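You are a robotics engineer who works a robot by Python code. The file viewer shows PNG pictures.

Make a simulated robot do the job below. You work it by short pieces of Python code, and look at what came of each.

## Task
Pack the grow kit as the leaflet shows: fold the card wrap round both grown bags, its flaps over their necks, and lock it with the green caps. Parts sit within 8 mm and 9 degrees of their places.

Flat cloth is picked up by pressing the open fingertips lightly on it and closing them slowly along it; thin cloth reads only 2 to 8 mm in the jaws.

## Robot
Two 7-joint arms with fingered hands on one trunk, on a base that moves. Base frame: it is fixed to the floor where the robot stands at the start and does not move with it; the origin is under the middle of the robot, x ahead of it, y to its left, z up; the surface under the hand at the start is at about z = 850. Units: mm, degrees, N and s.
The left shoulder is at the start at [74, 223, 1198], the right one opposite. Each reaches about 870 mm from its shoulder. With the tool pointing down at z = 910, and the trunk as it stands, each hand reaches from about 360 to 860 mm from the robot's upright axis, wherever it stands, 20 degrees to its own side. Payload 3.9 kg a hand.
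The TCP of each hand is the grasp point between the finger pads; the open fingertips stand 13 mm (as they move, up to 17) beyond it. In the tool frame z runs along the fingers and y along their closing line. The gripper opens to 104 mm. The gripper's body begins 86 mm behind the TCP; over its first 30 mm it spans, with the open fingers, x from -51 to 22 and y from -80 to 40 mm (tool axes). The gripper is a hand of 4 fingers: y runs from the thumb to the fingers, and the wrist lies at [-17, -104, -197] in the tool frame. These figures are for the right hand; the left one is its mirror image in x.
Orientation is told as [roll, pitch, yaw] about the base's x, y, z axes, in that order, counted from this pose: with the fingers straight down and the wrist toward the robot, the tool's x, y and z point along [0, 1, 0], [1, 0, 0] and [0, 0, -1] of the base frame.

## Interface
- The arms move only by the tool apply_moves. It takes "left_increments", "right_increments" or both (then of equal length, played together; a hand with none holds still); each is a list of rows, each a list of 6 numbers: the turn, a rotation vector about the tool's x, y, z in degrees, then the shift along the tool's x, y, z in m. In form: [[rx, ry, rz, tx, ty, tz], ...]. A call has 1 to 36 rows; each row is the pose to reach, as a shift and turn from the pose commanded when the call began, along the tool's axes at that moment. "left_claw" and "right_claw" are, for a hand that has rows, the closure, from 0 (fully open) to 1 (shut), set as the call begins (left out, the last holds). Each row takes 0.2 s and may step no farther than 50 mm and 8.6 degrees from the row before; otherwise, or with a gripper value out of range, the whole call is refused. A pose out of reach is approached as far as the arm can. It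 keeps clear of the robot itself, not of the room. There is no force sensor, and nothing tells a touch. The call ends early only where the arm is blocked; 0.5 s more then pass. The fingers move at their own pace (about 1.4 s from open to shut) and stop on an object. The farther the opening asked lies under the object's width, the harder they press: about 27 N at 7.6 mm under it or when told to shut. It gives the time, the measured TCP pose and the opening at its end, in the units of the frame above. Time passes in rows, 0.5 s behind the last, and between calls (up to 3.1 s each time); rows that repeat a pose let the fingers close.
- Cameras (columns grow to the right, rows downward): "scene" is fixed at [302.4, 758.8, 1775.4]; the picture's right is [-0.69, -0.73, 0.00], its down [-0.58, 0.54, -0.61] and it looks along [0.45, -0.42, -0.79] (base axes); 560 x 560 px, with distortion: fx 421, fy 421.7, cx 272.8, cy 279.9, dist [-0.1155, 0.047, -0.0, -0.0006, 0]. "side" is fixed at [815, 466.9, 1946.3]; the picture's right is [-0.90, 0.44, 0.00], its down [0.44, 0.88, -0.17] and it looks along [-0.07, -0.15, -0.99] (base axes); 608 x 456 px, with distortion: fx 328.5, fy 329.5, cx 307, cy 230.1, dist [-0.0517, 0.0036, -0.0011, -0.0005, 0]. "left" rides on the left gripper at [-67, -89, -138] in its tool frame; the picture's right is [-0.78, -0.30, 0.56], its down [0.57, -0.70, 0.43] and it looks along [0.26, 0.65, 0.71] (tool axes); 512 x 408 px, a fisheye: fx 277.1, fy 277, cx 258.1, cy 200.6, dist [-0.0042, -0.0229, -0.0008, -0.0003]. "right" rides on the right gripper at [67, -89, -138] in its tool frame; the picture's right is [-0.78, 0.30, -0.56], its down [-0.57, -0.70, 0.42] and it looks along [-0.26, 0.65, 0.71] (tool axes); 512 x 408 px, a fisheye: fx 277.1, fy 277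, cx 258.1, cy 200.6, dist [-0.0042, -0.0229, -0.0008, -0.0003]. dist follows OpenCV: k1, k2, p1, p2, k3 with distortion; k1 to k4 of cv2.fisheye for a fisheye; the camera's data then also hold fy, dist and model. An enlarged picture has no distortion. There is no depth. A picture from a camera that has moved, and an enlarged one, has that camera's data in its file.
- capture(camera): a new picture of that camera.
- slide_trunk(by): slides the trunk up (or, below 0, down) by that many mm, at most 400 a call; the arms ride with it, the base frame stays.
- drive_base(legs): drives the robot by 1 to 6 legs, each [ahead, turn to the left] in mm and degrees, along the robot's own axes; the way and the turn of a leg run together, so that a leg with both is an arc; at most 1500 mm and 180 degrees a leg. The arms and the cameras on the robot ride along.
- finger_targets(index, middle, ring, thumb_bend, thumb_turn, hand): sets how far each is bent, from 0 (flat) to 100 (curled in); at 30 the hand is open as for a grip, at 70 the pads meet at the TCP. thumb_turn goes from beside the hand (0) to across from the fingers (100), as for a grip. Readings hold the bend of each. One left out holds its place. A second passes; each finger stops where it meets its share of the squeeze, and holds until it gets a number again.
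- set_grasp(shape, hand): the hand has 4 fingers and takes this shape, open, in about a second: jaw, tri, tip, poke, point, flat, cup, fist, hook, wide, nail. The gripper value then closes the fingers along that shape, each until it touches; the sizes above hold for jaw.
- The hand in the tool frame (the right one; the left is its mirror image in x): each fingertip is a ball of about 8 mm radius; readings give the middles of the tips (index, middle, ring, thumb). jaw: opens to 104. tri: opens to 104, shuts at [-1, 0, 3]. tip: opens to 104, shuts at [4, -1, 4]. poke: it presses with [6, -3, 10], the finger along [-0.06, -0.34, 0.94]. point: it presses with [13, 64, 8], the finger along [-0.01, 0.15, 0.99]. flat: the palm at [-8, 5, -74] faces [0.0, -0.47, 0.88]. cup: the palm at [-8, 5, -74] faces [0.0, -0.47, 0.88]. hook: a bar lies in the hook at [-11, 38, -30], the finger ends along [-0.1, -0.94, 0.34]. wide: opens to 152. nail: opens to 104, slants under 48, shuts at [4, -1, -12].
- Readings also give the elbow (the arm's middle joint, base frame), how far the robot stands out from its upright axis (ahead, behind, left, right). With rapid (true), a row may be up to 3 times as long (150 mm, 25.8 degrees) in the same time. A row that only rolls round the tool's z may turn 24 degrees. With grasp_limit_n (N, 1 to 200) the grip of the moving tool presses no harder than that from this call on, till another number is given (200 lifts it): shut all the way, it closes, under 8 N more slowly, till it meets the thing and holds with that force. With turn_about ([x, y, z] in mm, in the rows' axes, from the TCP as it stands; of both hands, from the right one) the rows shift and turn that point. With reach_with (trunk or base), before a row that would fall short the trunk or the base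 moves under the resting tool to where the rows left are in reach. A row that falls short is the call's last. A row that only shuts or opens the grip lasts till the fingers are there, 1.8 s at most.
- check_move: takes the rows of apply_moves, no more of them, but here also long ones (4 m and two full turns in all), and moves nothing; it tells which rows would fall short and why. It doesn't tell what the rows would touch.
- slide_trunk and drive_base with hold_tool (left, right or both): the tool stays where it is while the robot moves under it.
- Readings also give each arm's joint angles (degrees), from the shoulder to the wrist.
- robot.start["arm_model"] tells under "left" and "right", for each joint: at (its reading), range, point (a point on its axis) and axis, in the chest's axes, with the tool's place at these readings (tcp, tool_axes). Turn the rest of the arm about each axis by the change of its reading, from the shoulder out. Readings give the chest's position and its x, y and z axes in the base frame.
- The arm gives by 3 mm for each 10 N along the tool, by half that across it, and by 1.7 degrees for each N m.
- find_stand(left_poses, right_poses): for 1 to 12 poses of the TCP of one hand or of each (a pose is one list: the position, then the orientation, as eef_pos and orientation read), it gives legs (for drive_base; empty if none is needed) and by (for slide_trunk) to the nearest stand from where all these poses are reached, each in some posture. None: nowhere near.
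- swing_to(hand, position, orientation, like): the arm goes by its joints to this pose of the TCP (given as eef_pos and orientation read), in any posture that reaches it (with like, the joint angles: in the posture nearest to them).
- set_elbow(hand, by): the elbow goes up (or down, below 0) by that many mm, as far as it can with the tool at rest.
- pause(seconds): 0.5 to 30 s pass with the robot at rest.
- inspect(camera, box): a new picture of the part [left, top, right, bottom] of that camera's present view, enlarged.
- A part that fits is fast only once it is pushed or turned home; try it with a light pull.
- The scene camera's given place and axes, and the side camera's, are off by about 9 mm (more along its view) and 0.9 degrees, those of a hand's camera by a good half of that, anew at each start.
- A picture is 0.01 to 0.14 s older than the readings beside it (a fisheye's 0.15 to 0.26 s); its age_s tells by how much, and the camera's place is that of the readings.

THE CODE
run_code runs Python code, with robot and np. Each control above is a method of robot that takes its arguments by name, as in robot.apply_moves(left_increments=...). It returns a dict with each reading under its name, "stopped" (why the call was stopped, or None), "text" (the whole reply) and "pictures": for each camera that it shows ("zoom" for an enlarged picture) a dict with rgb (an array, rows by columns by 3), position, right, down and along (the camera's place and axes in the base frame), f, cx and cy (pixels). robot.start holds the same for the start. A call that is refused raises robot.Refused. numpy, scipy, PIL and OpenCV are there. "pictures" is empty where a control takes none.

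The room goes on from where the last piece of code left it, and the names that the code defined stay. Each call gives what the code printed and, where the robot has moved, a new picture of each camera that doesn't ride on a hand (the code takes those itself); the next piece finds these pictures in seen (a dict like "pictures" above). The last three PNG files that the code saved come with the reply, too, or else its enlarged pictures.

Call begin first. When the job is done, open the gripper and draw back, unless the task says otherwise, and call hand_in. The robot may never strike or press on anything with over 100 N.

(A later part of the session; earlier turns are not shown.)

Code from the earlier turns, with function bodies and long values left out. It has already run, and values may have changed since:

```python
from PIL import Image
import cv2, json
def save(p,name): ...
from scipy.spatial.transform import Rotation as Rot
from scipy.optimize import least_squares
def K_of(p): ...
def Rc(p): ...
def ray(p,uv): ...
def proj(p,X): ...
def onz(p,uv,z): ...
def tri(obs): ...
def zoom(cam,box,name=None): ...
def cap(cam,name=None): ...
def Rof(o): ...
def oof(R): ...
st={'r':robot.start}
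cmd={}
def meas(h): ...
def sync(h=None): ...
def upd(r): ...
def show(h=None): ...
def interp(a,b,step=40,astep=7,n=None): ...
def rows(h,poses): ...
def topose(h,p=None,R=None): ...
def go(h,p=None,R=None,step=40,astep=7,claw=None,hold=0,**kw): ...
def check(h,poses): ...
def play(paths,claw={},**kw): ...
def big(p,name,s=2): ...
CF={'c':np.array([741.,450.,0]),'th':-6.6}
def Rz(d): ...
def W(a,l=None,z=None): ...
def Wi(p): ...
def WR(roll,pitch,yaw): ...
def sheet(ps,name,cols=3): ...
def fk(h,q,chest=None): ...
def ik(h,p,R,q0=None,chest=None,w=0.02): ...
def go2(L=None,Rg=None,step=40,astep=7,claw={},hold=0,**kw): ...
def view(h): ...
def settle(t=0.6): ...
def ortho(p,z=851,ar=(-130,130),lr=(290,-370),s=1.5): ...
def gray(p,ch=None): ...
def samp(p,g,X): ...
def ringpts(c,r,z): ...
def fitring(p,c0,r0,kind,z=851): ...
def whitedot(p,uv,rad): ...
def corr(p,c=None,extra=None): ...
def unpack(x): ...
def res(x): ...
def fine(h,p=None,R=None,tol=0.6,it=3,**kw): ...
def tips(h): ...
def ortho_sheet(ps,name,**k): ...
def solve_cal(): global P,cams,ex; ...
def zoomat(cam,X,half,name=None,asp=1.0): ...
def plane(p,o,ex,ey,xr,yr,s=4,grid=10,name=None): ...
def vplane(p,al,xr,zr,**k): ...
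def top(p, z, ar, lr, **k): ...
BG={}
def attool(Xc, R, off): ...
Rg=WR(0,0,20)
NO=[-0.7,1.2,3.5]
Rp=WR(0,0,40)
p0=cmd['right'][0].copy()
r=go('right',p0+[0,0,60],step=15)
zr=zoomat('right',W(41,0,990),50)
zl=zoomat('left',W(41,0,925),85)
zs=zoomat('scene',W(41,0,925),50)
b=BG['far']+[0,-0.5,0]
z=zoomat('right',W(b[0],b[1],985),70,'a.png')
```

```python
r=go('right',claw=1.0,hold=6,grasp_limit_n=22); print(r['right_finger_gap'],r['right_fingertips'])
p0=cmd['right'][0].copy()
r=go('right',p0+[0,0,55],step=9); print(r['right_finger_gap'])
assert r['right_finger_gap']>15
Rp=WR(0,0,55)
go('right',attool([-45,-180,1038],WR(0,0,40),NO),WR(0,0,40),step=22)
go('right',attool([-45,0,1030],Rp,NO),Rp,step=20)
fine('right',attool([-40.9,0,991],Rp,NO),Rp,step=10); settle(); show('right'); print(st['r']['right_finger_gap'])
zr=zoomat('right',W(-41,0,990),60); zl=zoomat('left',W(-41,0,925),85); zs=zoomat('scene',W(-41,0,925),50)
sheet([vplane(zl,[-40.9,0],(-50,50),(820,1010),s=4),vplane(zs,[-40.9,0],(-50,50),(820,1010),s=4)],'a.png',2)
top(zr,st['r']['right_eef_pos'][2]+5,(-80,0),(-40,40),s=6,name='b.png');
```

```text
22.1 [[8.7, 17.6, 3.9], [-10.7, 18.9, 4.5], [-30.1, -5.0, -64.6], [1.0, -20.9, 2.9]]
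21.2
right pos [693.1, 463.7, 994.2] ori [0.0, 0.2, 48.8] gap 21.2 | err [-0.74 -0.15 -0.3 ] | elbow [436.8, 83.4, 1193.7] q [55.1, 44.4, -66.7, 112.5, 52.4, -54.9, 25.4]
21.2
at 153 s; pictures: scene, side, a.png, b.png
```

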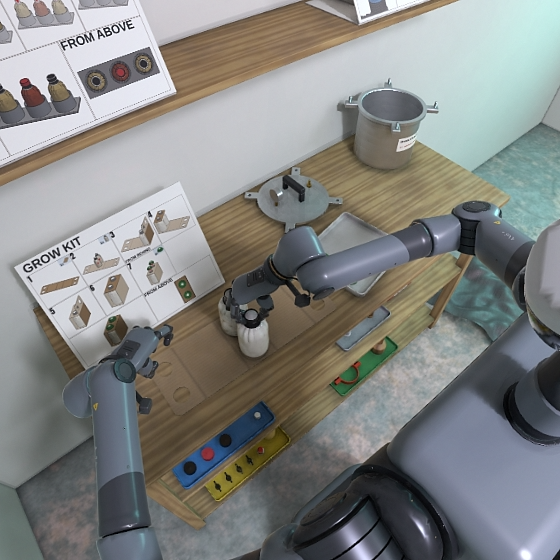

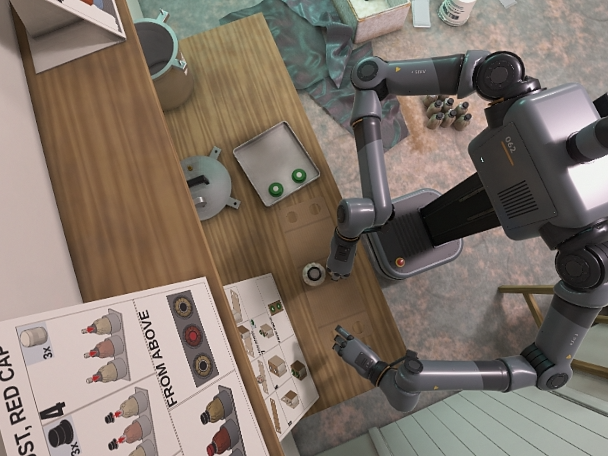

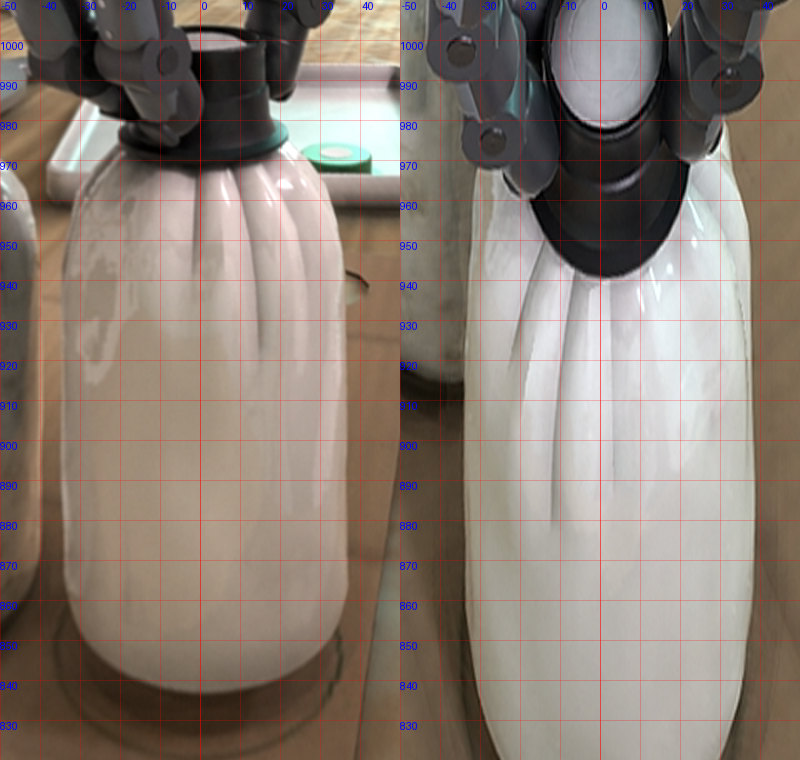

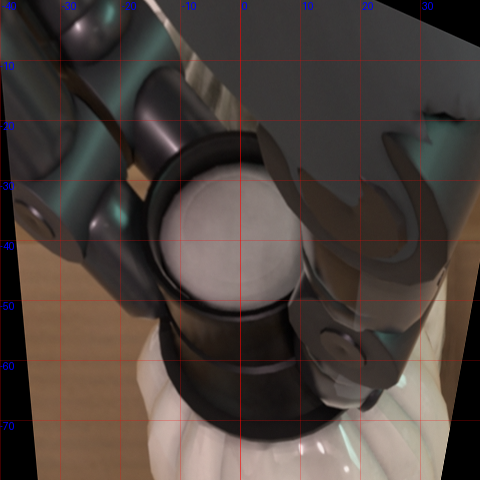

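```python
p0=cmd['right'][0].copy()+Rz(CF['th'])@[0.8,0.5,0]
r=go('right',p0+[0,0,-11.5],step=2.5,hold=1); show('right')
r=go('right',claw=0.68,hold=3); print(r['right_finger_gap'])
r=go('right',claw=0.45,hold=3); print(r['right_finger_gap'])
r=go('right',p0+[0,0,60],step=15)
go('right',W(-20,-170,1060),WR(0,0,40)); settle()
zr=zoomat('right',W(0,0,950),70,'c.png'); zl=zoomat('left',W(0,0,925),85); zs=zoomat('scene',W(0,0,925),50); zd=zoomat('side',W(0,0,925),45)
sheet([top(zd,989.3,(-90,90),(-55,55),s=4),top(zs,989.3,(-90,90),(-55,55),s=4),top(zr,989.3,(-90,90),(-55,55),s=4)],'a.png',3)
sheet([top(zd,851.2,(-100,100),(-260,260),s=2)],'b.png',1)
```

```text
right pos [694.5, 464.6, 984.8] ori [0.1, -0.1, 49.0] gap 21.3 | err [-0.19  0.34  1.8 ] | elbow [437.2, 88.2, 1186.4] q [54.3, 43.8, -67.4, 111.5, 51.4, -53.9, 25.1]
33.0
57.4
at 162 s; pictures: scene, side, c.png, a.png, b.png
```

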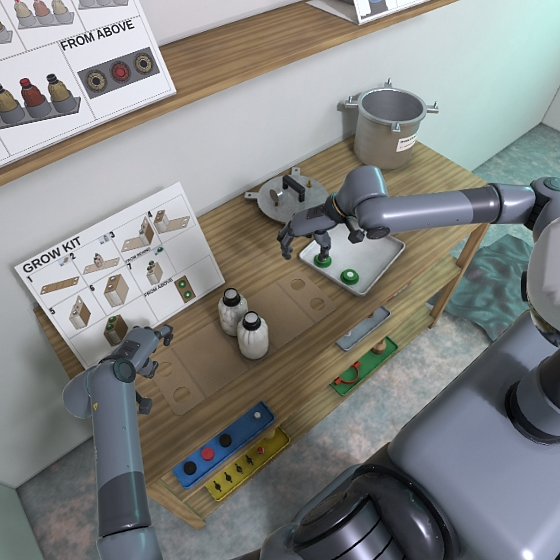

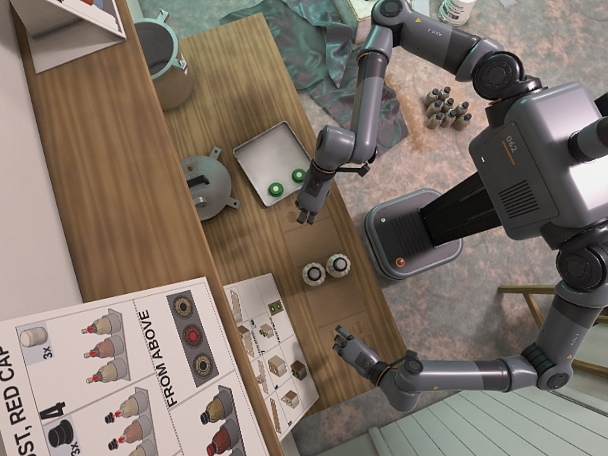

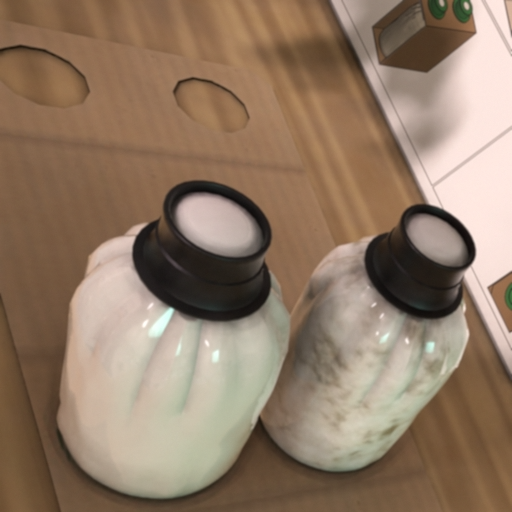

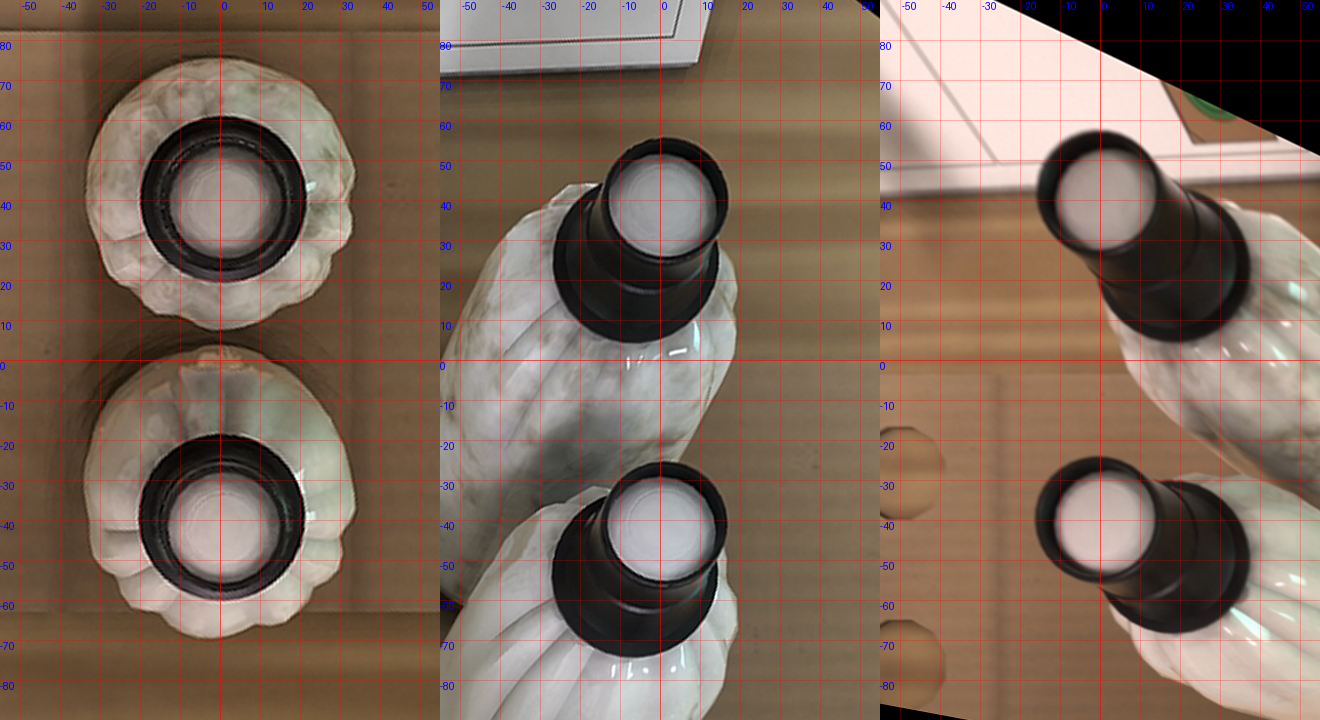

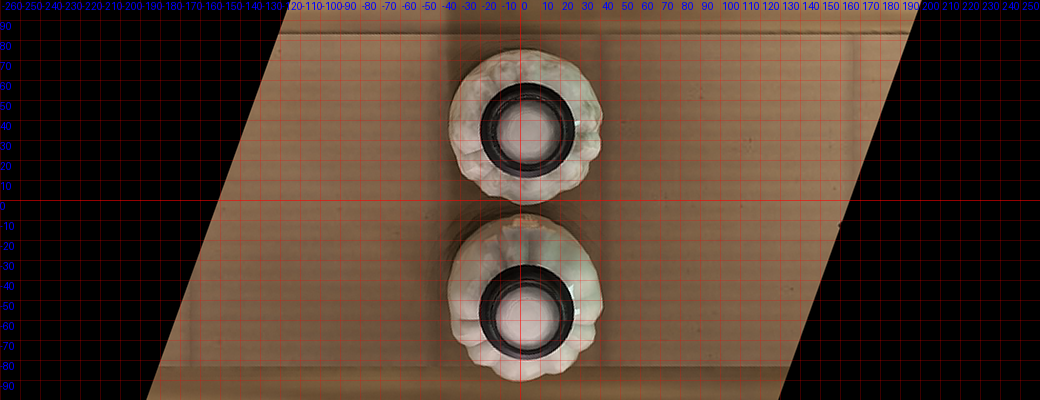

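```python
Rn=WR(0,0,8)
for th,ro in [(0,0),(25,10),(45,25),(60,40)]:
    print(th,ik('left',W(0,41+165*np.cos(np.radians(th)),846+165*np.sin(np.radians(th))),Rz(CF['th'])@Rot.from_euler('x',ro,degrees=True).as_matrix()@Rof([0,0,8]),st['r']['left_joint angles']))
go('left',W(0,210,930),WR(0,0,0))
r=go('left',claw=0.54,hold=4); print(r['left_finger_gap'],r['left_fingertips'])
ft=np.array(r['left_fingertips']); NL=(ft[0]+ft[3])/2; print(NL)
fine('left',attool([0.3,206,870],Rn,NL),Rn,step=15); show('left'); print(tips('left'))
z=zoomat('left',W(0,206,855),90,'a.png')
```

```text
0 (array([ 18.03,  50.  , -47.87, 100.28,  13.04, -56.41,  65.94]), np.float64(9.99745892942712e-05), np.float64(43.71999721755047))
25 (array([ 34.55,  58.91, -62.72, 110.35,  17.15, -71.05,  74.36]), np.float64(0.0003221686214270108), np.float64(33.645689438299))
45 (array([ 61.36,  56.51, -87.3 , 112.68,  24.74, -86.78,  82.63]), np.float64(0.0007090241464911193), np.float64(28.21999329226051))
60 (array([ 19.41,   2.24, -32.25,  91.8 , -42.89, -93.6 ,  23.43]), np.float64(0.0009432072716736477), np.float64(21.397366754239258))
48.4 [[-10.2, 31.3, -11.6], [10.3, -4.6, -46.0], [30.1, -6.5, -54.4], [1.0, -31.8, -12.6]]
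[ -4.6   -0.25 -12.1 ]
left pos [758.1, 667.8, 857.4] ori [-0.1, 0.2, 1.6] gap 48.4 | err [-0.61 -1.36 -0.5 ] | elbow [344.0, 847.6, 1055.3] q [8.9, 35.7, -30.3, 100.4, 8.9, -62.1, 47.8]
[[ 31.89 203.37 868.91]
 [ -6.37 218.84 903.4 ]
 [-10.93 238.21 911.77]
 [-32.14 205.83 870.11]]
at 170 s; pictures: scene, side, a.png
```

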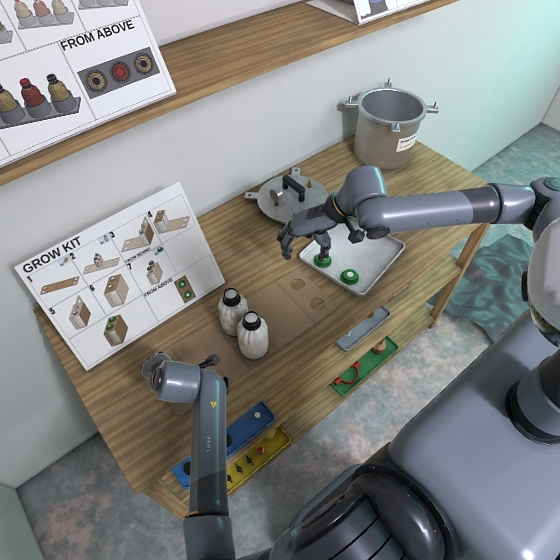

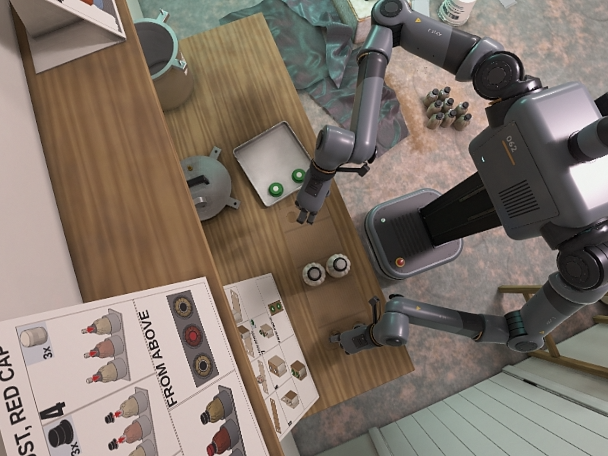

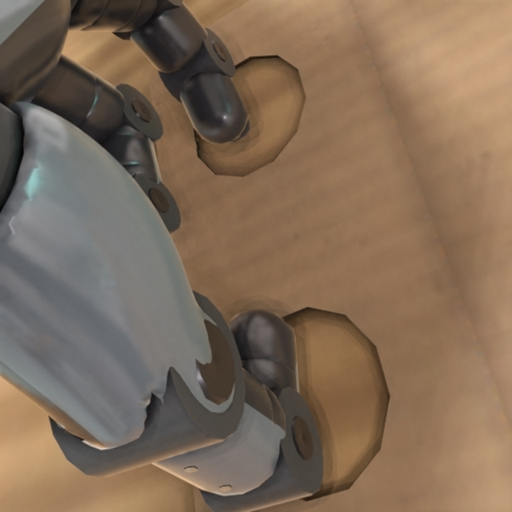

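```python
T=(W(-150,-40,960),WR(0,-20,55)); print(check('right',[(W(-120,-120,1040),WR(0,-10,50)),T]))
go('right',W(-120,-120,1040),WR(0,-10,50)); go('right',*T)
pn=attool([0.3,206.5,857.6],Rn,NL)
r=go('left',pn+[0,0,3],step=5); r=go('left',pn+[0,0,-2],step=2,hold=1); show('left'); print(tips('left'))
zoomat('left',W(0,206,855),90,'a.png'); zoomat('right',W(0,206,865),40,'b.png');
```

```text
every row is in reach
right fingertips at the last pose, as now bent (base frame): [[598.0, 469.0, 969.0], [613.0, 456.0, 969.0], [588.0, 398.0, 1009.0], [560.0, 411.0, 945.0]]
left pos [758.5, 670.0, 846.3] ori [-0.2, 0.0, 1.5] gap 47.0 | err [-0.26  0.34  2.8 ] | elbow [344.6, 843.3, 1057.8] q [8.8, 35.0, -30.6, 98.4, 8.1, -60.1, 48.0]
[[ 30.31 205.33 858.34]
 [ -6.36 221.14 892.26]
 [-10.92 240.53 900.59]
 [-32.09 206.31 859.2 ]]
at 174 s; pictures: scene, side, a.png, b.png
```

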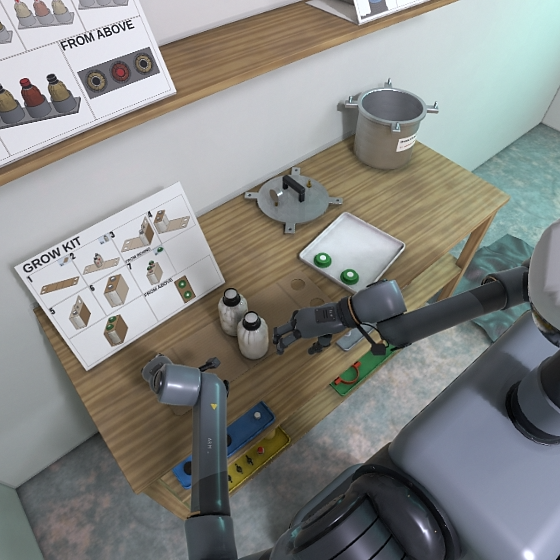

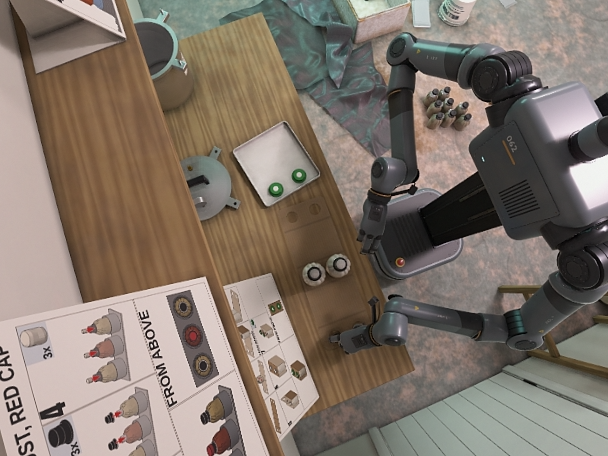

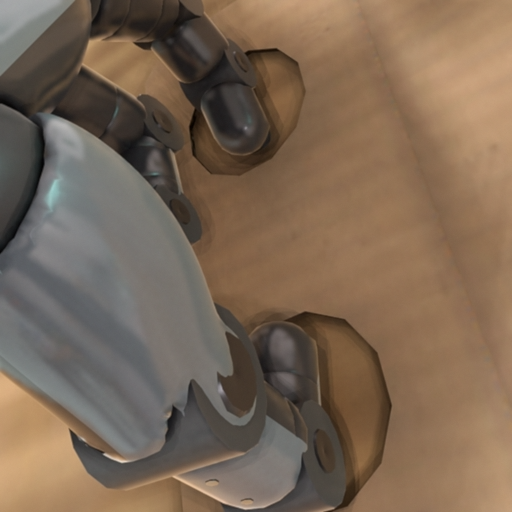

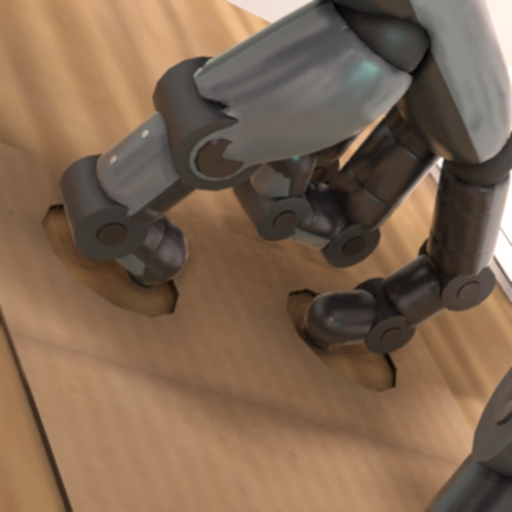

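```python
r=go('left',claw=1.0,hold=8,grasp_limit_n=5); print(r['left_finger_gap'],r['left_fingertips']); show('left')
za=zoomat('right',W(0,206,865),40)
def Rx(d): return Rot.from_euler('x',d,degrees=True).as_matrix()
def arcL(th,ro):
    R=Rz(CF['th'])@Rx(ro)@Rof([0,0,8]); t=np.radians(th)
    pc=np.array([0.3,41+165.5*np.cos(t),851+165.5*np.sin(t)])
    return attool(pc,R,NL+[0,0,6.6]),R
r=play({'left':[arcL(t,0) for t in [1.5,3.5,6,8]]}); print(r['left_finger_gap'],r['left_fingertips']); show('left')
zb=zoomat('right',W(0,206,865),40); sheet([za,zb],'b.png',2); zoomat('left',W(0,206,875),90,'a.png');
```

```text
36.3 [[-9.4, 23.7, -11.9], [11.4, -2.5, -54.6], [29.9, -5.9, -61.8], [-1.1, -28.2, -12.7]]
left pos [758.2, 669.8, 846.1] ori [-0.2, 0.0, 1.6] gap 36.3 | err [-0.56  0.14  2.6 ] | elbow [343.1, 841.1, 1054.3] q [8.7, 35.0, -30.6, 98.4, 7.9, -60.1, 48.2]
35.3 [[-9.4, 25.6, -11.4], [11.1, -2.1, -56.0], [30.1, -4.3, -62.9], [-1.6, -27.5, -12.5]]
left pos [759.2, 667.4, 868.8] ori [-0.4, 0.2, 1.7] gap 35.3 | err [ 0.61 -0.66  0.27] | elbow [347.5, 848.7, 1057.6] q [9.4, 36.8, -30.2, 102.4, 9.9, -63.9, 48.3]
at 178 s; pictures: scene, side, b.png, a.png
```

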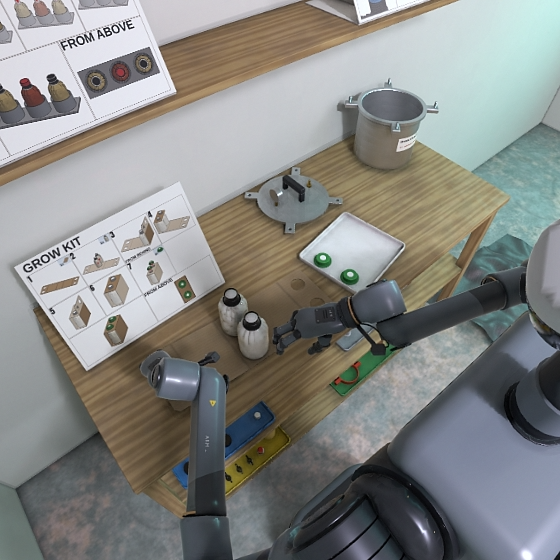

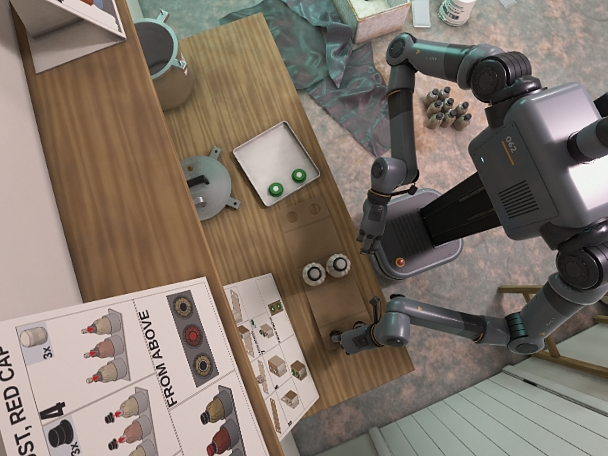

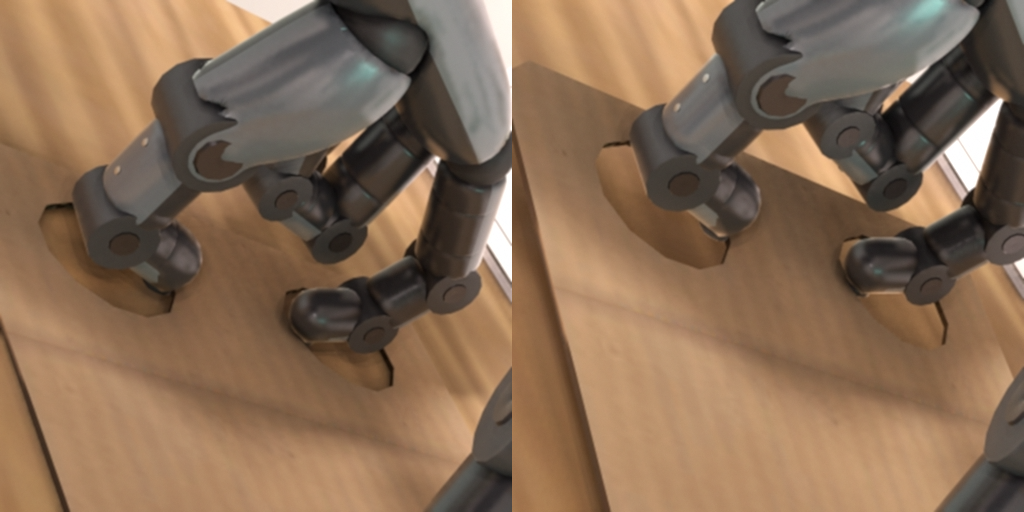

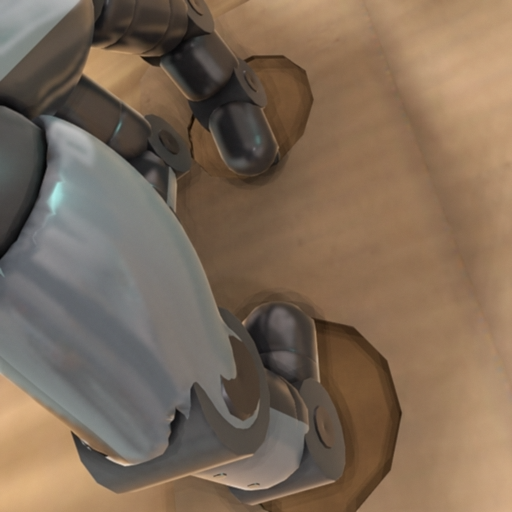

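```python
go('right',W(-130,-200,980),WR(0,-15,55))
def arcL(th,ro,rad=164.5):
    R=Rz(CF['th'])@Rx(ro)@Rof([0,0,8]); t=np.radians(th)
    pc=np.array([0.3,41+rad*np.cos(t),851+rad*np.sin(t)])
    return attool(pc,R,NL+[0,0,6.6]),R
path=[arcL(t,(t-8)*0.7) for t in np.arange(11,45.1,3.4)]
print(check('left',path+[arcL(t,(t-8)*0.7) for t in np.arange(50,85.1,5)]))
r=play({'left':path}); print(r['left_finger_gap'],r['left_fingertips']); show('left')
zb=zoomat('right',W(0,110,920),60,'b.png'); zoomat('left',Wi(meas('left')[0]),90,'a.png');
```

```text
every row is in reach
left fingertips at the last pose, as now bent (base frame): [[766.0, 507.0, 1018.0], [735.0, 484.0, 1058.0], [730.0, 490.0, 1077.0], [715.0, 512.0, 1020.0]]
35.2 [[-8.5, 24.4, -11.5], [11.1, -2.1, -56.0], [30.1, -4.3, -62.9], [-1.6, -27.5, -12.5]]
left pos [754.5, 623.0, 966.2] ori [25.8, -3.4, 1.0] gap 35.2 | err [0.9  0.3  1.82] | elbow [417.2, 804.8, 1073.8] q [24.8, 32.2, -43.8, 105.8, -6.5, -94.6, 46.7]
at 182 s; pictures: scene, side, b.png, a.png
```

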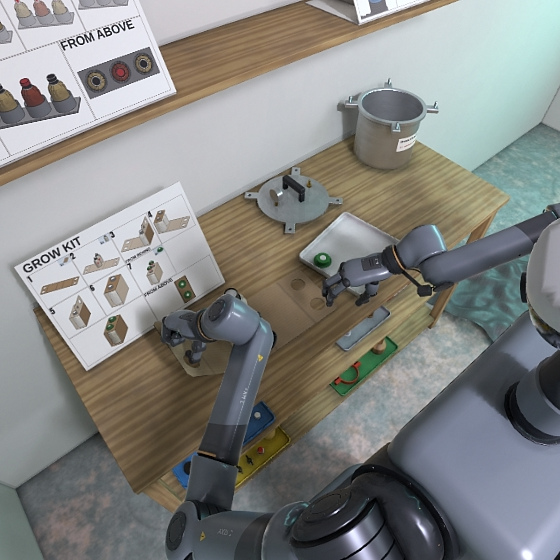

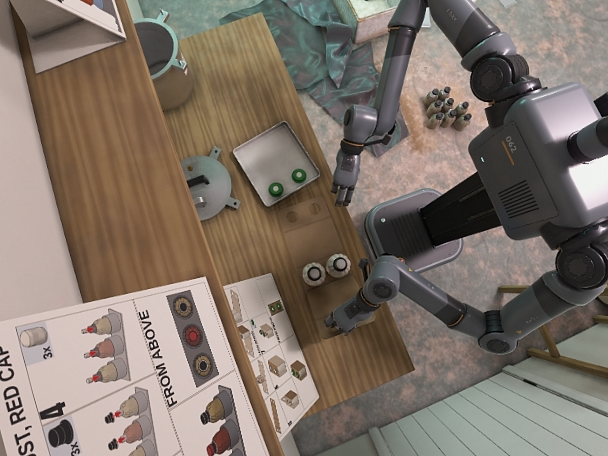

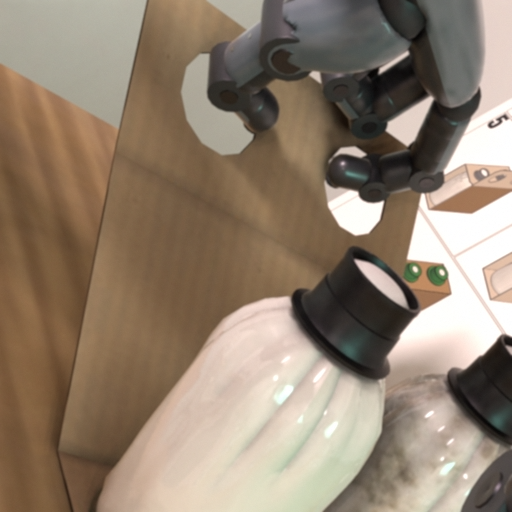

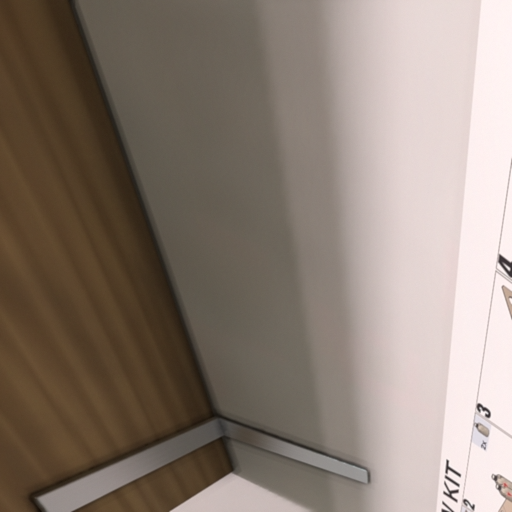

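```python
go('right',W(-140,-250,980),WR(0,-15,55))
path=[arcL(t,(t-8)*0.72) for t in np.arange(48,90.1,3)]
print(check('left',path))
r=play({'left':path}); print(r['left_finger_gap'],r['left_fingertips']); show('left')
zb=zoomat('right',W(0,30,950),60,'b.png'); zoomat('left',meas('left')[0],90,'a.png');
```

```text
every row is in reach
left fingertips at the last pose, as now bent (base frame): [[765.0, 493.0, 1018.0], [733.0, 466.0, 1055.0], [728.0, 470.0, 1075.0], [713.0, 497.0, 1020.0]]
34.9 [[-8.5, 24.4, -11.5], [11.1, -2.1, -56.0], [30.1, -4.3, -62.9], [-1.6, -27.5, -12.5]]
left pos [740.9, 506.7, 1017.5] ori [58.7, -6.9, -2.2] gap 34.9 | err [-0.07 -0.92  0.89] | elbow [476.3, 671.9, 1099.9] q [44.6, 9.9, -62.9, 78.0, -23.2, -115.4, 37.6]
at 186 s; pictures: scene, side, b.png, a.png
```

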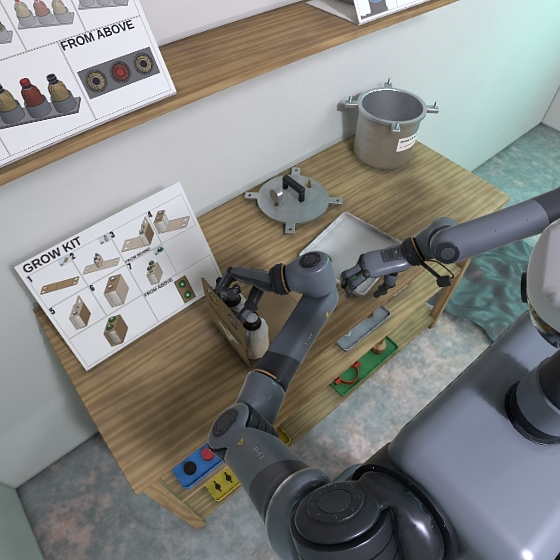

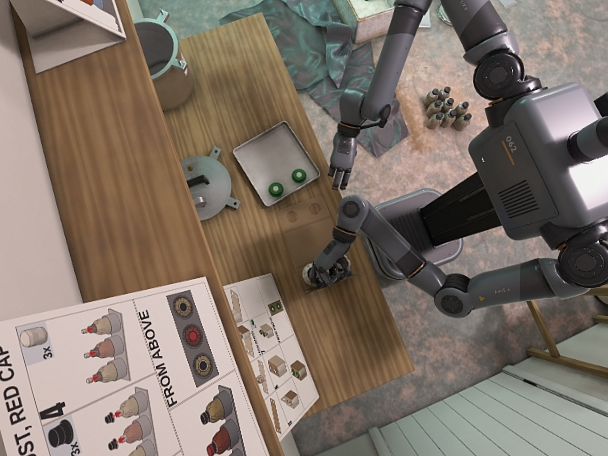

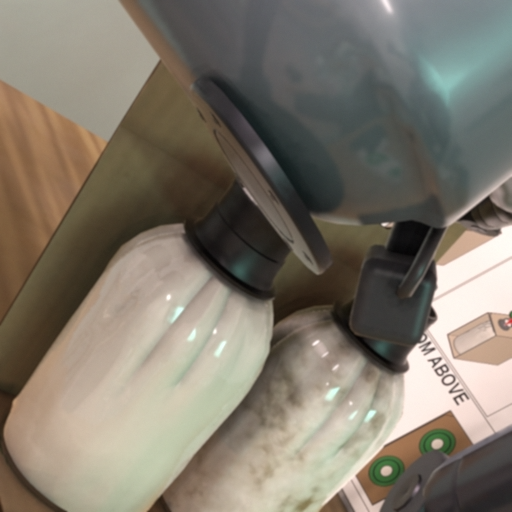

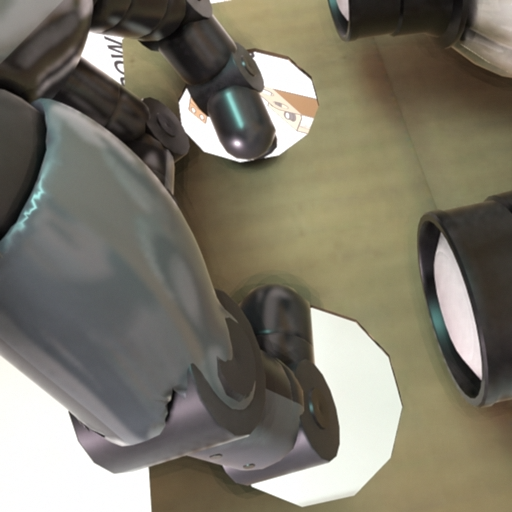

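```python
r=go('left',claw=0.53,hold=8); print(r['left_finger_gap'],r['left_fingertips']); settle(1.0)
p=cap('left'); big(p,'a.png'); zoomat('scene',W(0,60,930),60,'b.png');
```

```text
48.5 [[-9.6, 30.8, -10.9], [10.8, -4.5, -45.6], [30.5, -7.0, -54.0], [-0.5, -32.2, -13.4]]
at 190 s; pictures: scene, side, a.png, b.png
```

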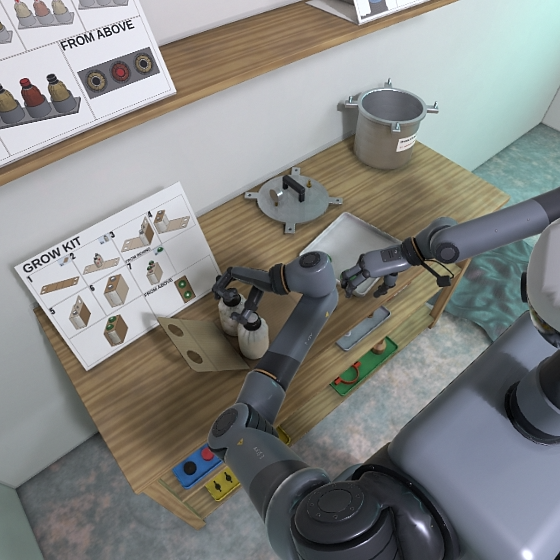

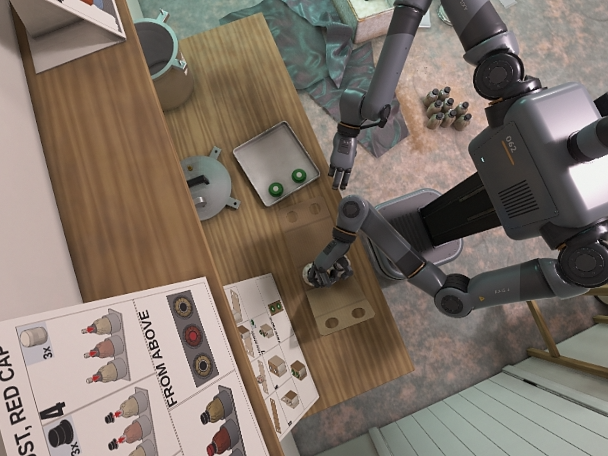

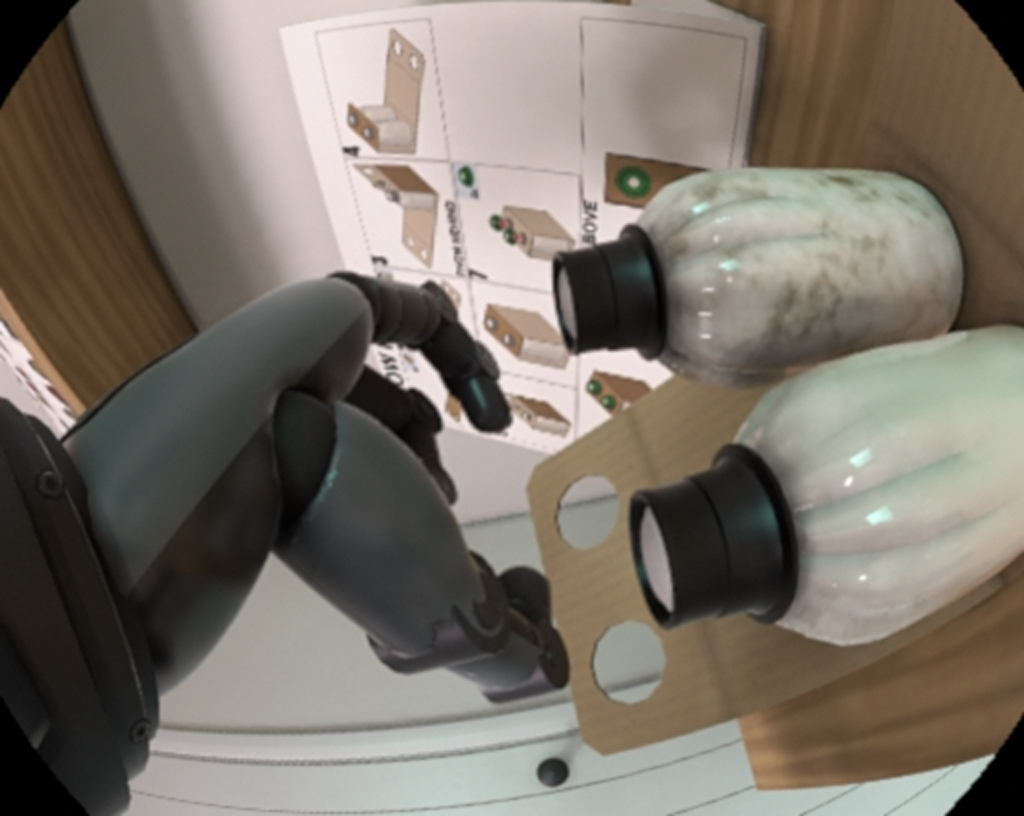

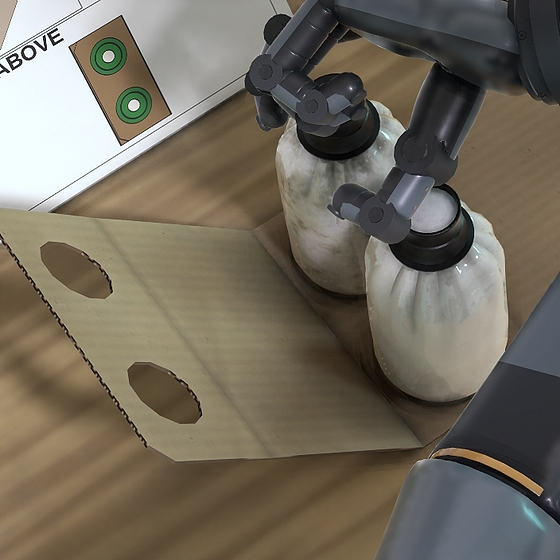

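```python
p,R=cmd['left']
go('left',p+Rz(CF['th'])@[-10,15,45],Rz(CF['th'])@Rx(45)@Rof([0,0,0]),step=15)
go('left',W(-20,200,1090),WR(0,0,-20))
go('left',W(-40,330,1020),WR(0,0,-70)); show('left')
ZC=850.9
def cardpts(side,th,ph,u,a,off=0):
    # point at distance u from the base crease along wall+flap; th wall angle, ph flap angle (deg); off outward from the sheet
    Hh=123 if side>0 else 125.5; t=np.radians(th); f=np.radians(th+ph)
    if u<=Hh: q=np.array([u*np.cos(t),u*np.sin(t)])+off*np.array([np.sin(t),-np.cos(t)])
    else: q=Hh*np.array([np.cos(t),np.sin(t)])+(u-Hh)*np.array([np.cos(f),np.sin(f)])+off*np.array([np.sin(f),-np.cos(f)])
    return np.array([a,side*(41+q[0]),ZC+q[1]])
def cardlines(side,th,ph):
    Hh=123 if side>0 else 125.5; E=200.5 if side>0 else 205.5; c=lambda u,a:cardpts(side,th,ph,u,a)
    L=[[c(0,-82.5),c(Hh,-82.5),c(E-9,-82.5),c(E,-73.5),c(E,73.5),c(E-9,82.5),c(Hh,82.5),c(0,82.5),c(0,-82.5)],[c(Hh,-82.5),c(Hh,82.5)]]
    for a0 in(-41,41): L.append([c(Hh+42.3+20.5*np.cos(t),a0+20.5*np.sin(t)) for t in np.linspace(0,2*np.pi,25)])
    return L
def overlay(p,lines,name=None,col=(255,0,0)):
    im=p['rgb'].copy(); q=corr(p)
    for L in lines:
        L=np.array(L); pts=np.vstack([np.linspace(L[i],L[i+1],8) for i in range(len(L)-1)])
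        cv2.polylines(im,[np.round(proj(q,W(pts))*8).astype(np.int32)],False,col,1,cv2.LINE_AA,3)
    if name: Image.fromarray(im).save(name)
    return im
settle(); zs=zoomat('scene',W(0,90,930),65); zd=zoomat('side',W(0,90,930),55)
overlay(zs,cardlines(1,42,5),'a.png'); overlay(zd,cardlines(1,42,5),'b.png');
```

```text
left pos [733.5, 791.3, 1018.7] ori [0.2, -0.3, -76.7] gap 48.5 | err [ 1.43 -0.92 -1.3 ] | elbow [388.9, 871.5, 1102.6] q [17.9, 41.2, 10.8, 96.5, 76.2, -101.2, -56.4]
at 196 s; pictures: scene, side, a.png, b.png
```

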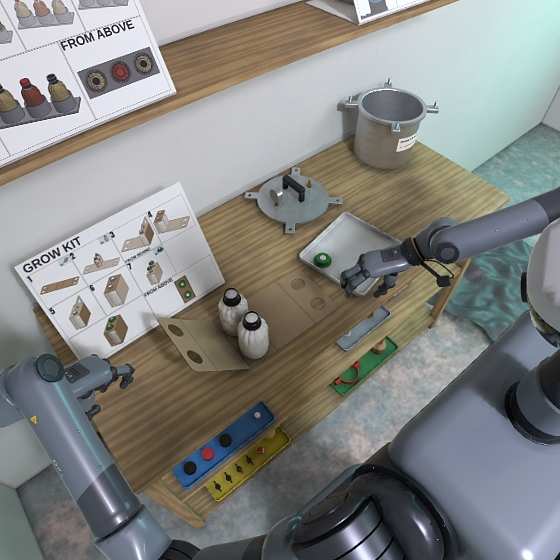

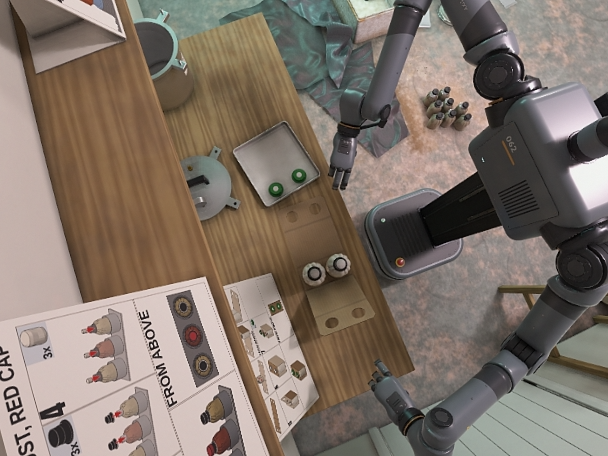

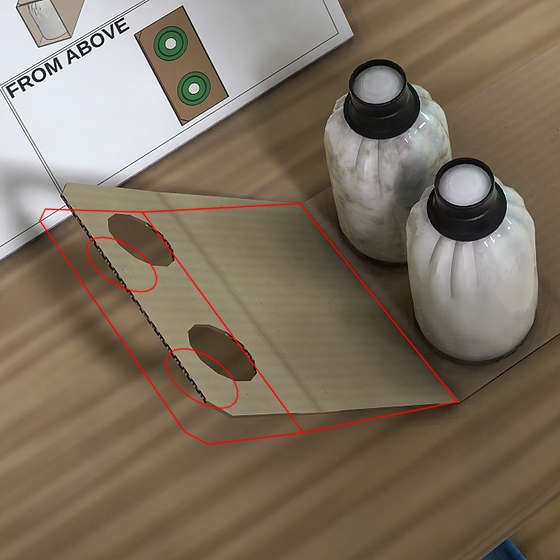

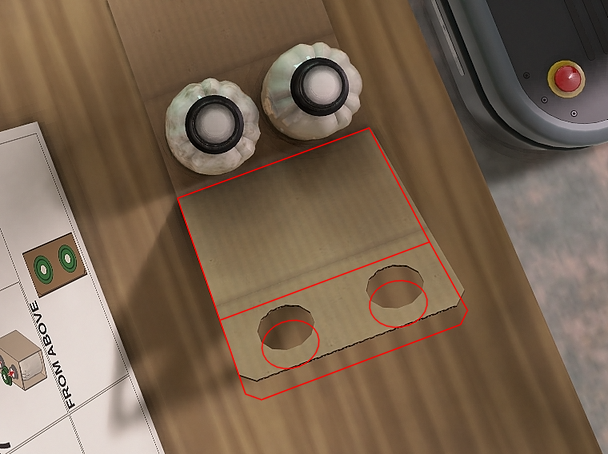

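```python
def fitang(side,ob,x0=(50,5)):
    f=lambda x: np.concatenate([proj(corr(p),W(cardpts(side,x[0],x[1],u,a)))-uv for p,u,a,uv in ob])
    s=least_squares(f,x0); return s.x,np.abs(s.fun).max()
print(fitang(1,[(zs,165.3,41,(141,240)),(zs,165.3,-41,(222,352)),(zd,165.3,41,(286,327)),(zd,165.3,-41,(395,286)),(zs,123,-82.5,(317,412)),(zd,123,82.5,(216,306))]))
r=upd(robot.set_grasp(shape='point',hand='left')); print(r['left_fingertips'],r['left_bend'])
r=upd(robot.finger_targets(index=8,hand='left')); print(r['left_fingertips'],r['left_bend'])
print(r['text'])
zoomat('scene',meas('left')[0],60,'a.png'); big(cap('left'),'b.png')
```

```text
(array([48.8 ,  3.38]), np.float64(2.0882026594502747))
[[-12.6, 65.4, -1.1], [10.8, -7.9, -51.3], [29.9, -9.9, -57.7], [-20.1, 33.5, -28.0]] [27.0, 96.0, 98.0, 96.0, 84.0]
[[-13.6, 74.4, -5.9], [11.8, -6.1, -55.8], [30.1, -9.9, -60.8], [-18.7, 29.6, -26.3]] [21.0, 100.0, 100.0, 100.0, 87.0]
t: 198.8
left_eef_pos: [732.5, 792.0, 1019.7]
left_orientation: [0.2, -0.3, -76.4]
left_finger_gap: 32.7
left_shape: fingers
left_bend: [21.0, 100.0, 100.0, 100.0, 87.0]
left_fingertips: [[-13.6, 74.4, -5.9], [11.8, -6.1, -55.8], [30.1, -9.9, -60.8], [-18.7, 29.6, -26.3]]
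left_joint angles: [17.9, 41.2, 10.8, 96.6, 76.1, -101.2, -56.2]
left_elbow: [388.9, 871.5, 1102.6]
right_eef_pos: [570.2, 228.2, 979.0]
right_orientation: [0.2, -15.1, 48.6]
right_finger_gap: 57.4
right_shape: tri
right_bend: [48.0, 48.0, 95.0, 48.0, 100.0]
right_fingertips: [[10.5, 36.3, 3.7], [-10.4, 37.5, 3.5], [-30.6, -7.7, -54.4], [0.1, -36.4, 3.1]]
right_joint angles: [51.0, 103.2, -82.6, 137.8, 105.9, -6.4, -32.7]
right_elbow: [233.8, -25.9, 1360.6]
trunk travel left (down, up): [-745.0, 195.0]
robot x, y, heading: [159.9, 482.4, -6.0]
stands out: [589.0, 243.0, 524.0, 579.0]
chest position: [163.4, 484.1, 1293.4]
chest axes: [[0.9941, -0.1083, -0.0001], [0.1083, 0.9941, 0.0], [0.0001, 0.0, 1.0]]
at 199 s; pictures: scene, side, a.png, b.png
```

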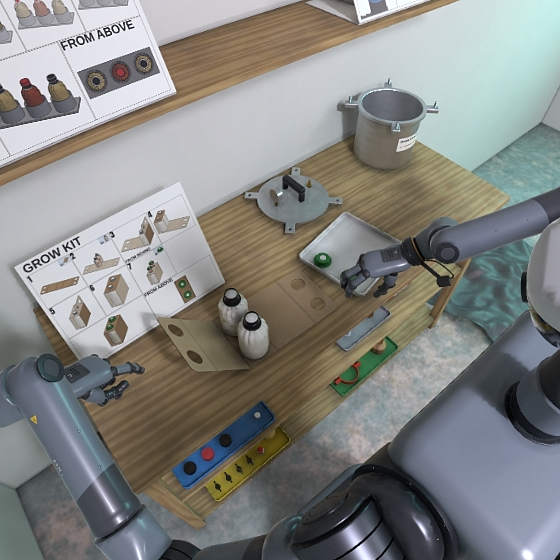

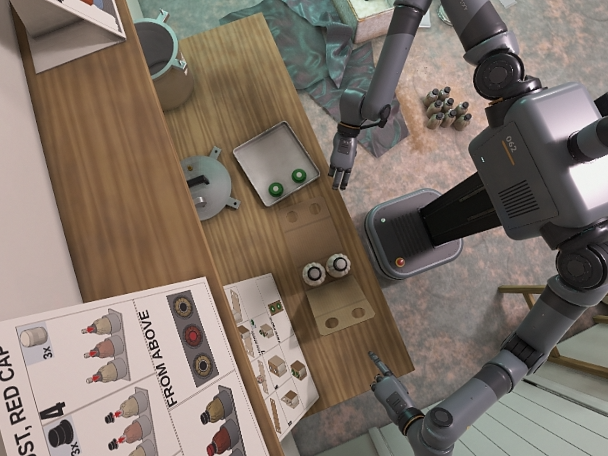

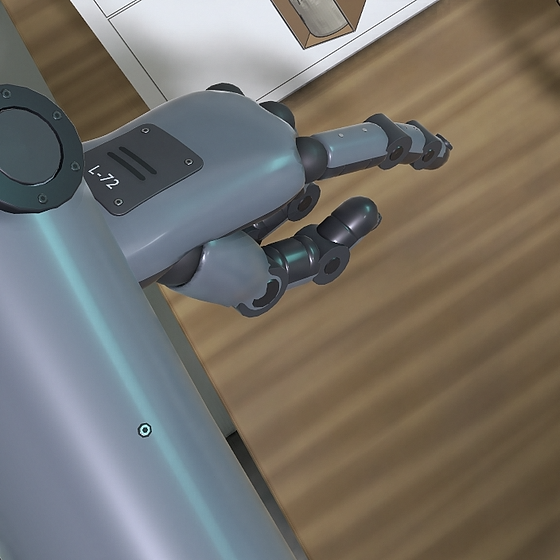

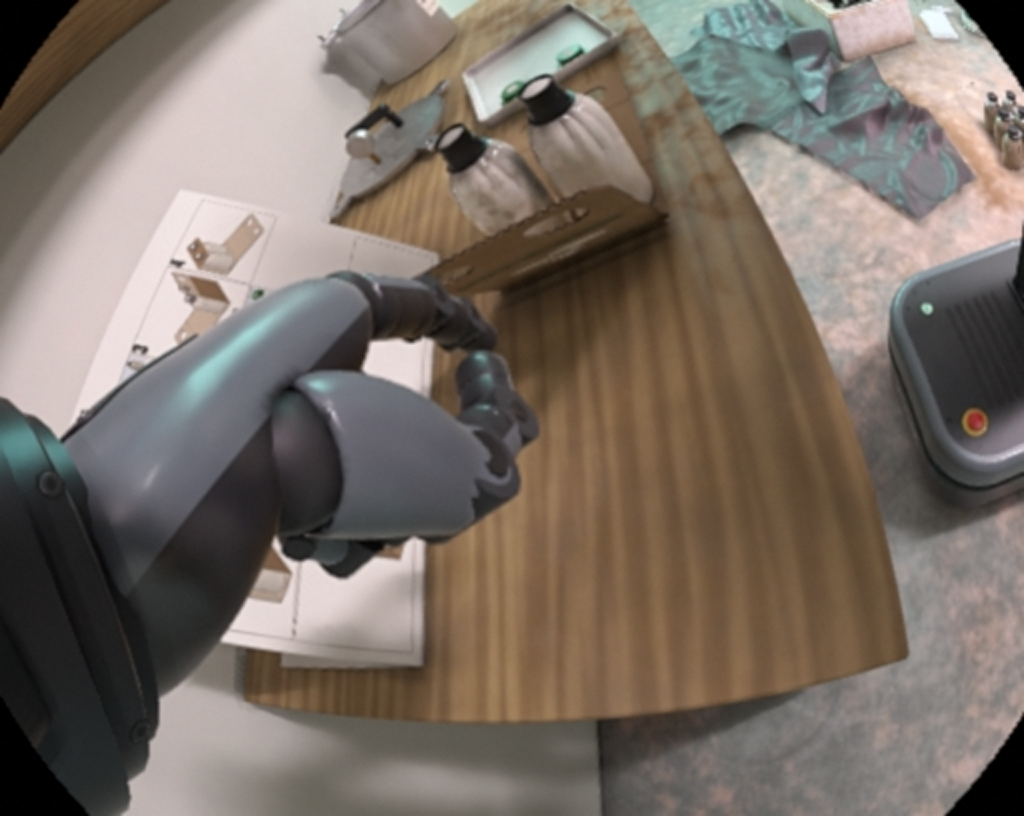

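```python
r=settle(1); print(r['left_fingertips'],r['left_bend'])
r=upd(robot.finger_targets(index=0,hand='left')); print(r['left_fingertips'],r['left_bend'])
r=settle(1); print(r['left_fingertips'],r['left_bend'])
```

```text
[[-15.8, 80.5, -10.9], [11.8, -6.1, -55.8], [30.1, -9.9, -60.8], [-18.7, 29.6, -26.3]] [15.0, 100.0, 100.0, 100.0, 87.0]
[[-15.4, 90.7, -18.3], [11.8, -6.1, -55.8], [30.1, -9.9, -60.8], [-18.7, 29.6, -26.3]] [5.0, 100.0, 100.0, 100.0, 87.0]
[[-16.4, 94.6, -23.5], [11.8, -6.1, -55.8], [30.1, -9.9, -60.8], [-18.7, 29.6, -26.3]] [0.0, 100.0, 100.0, 100.0, 87.0]
at 202 s; pictures: scene, side
```

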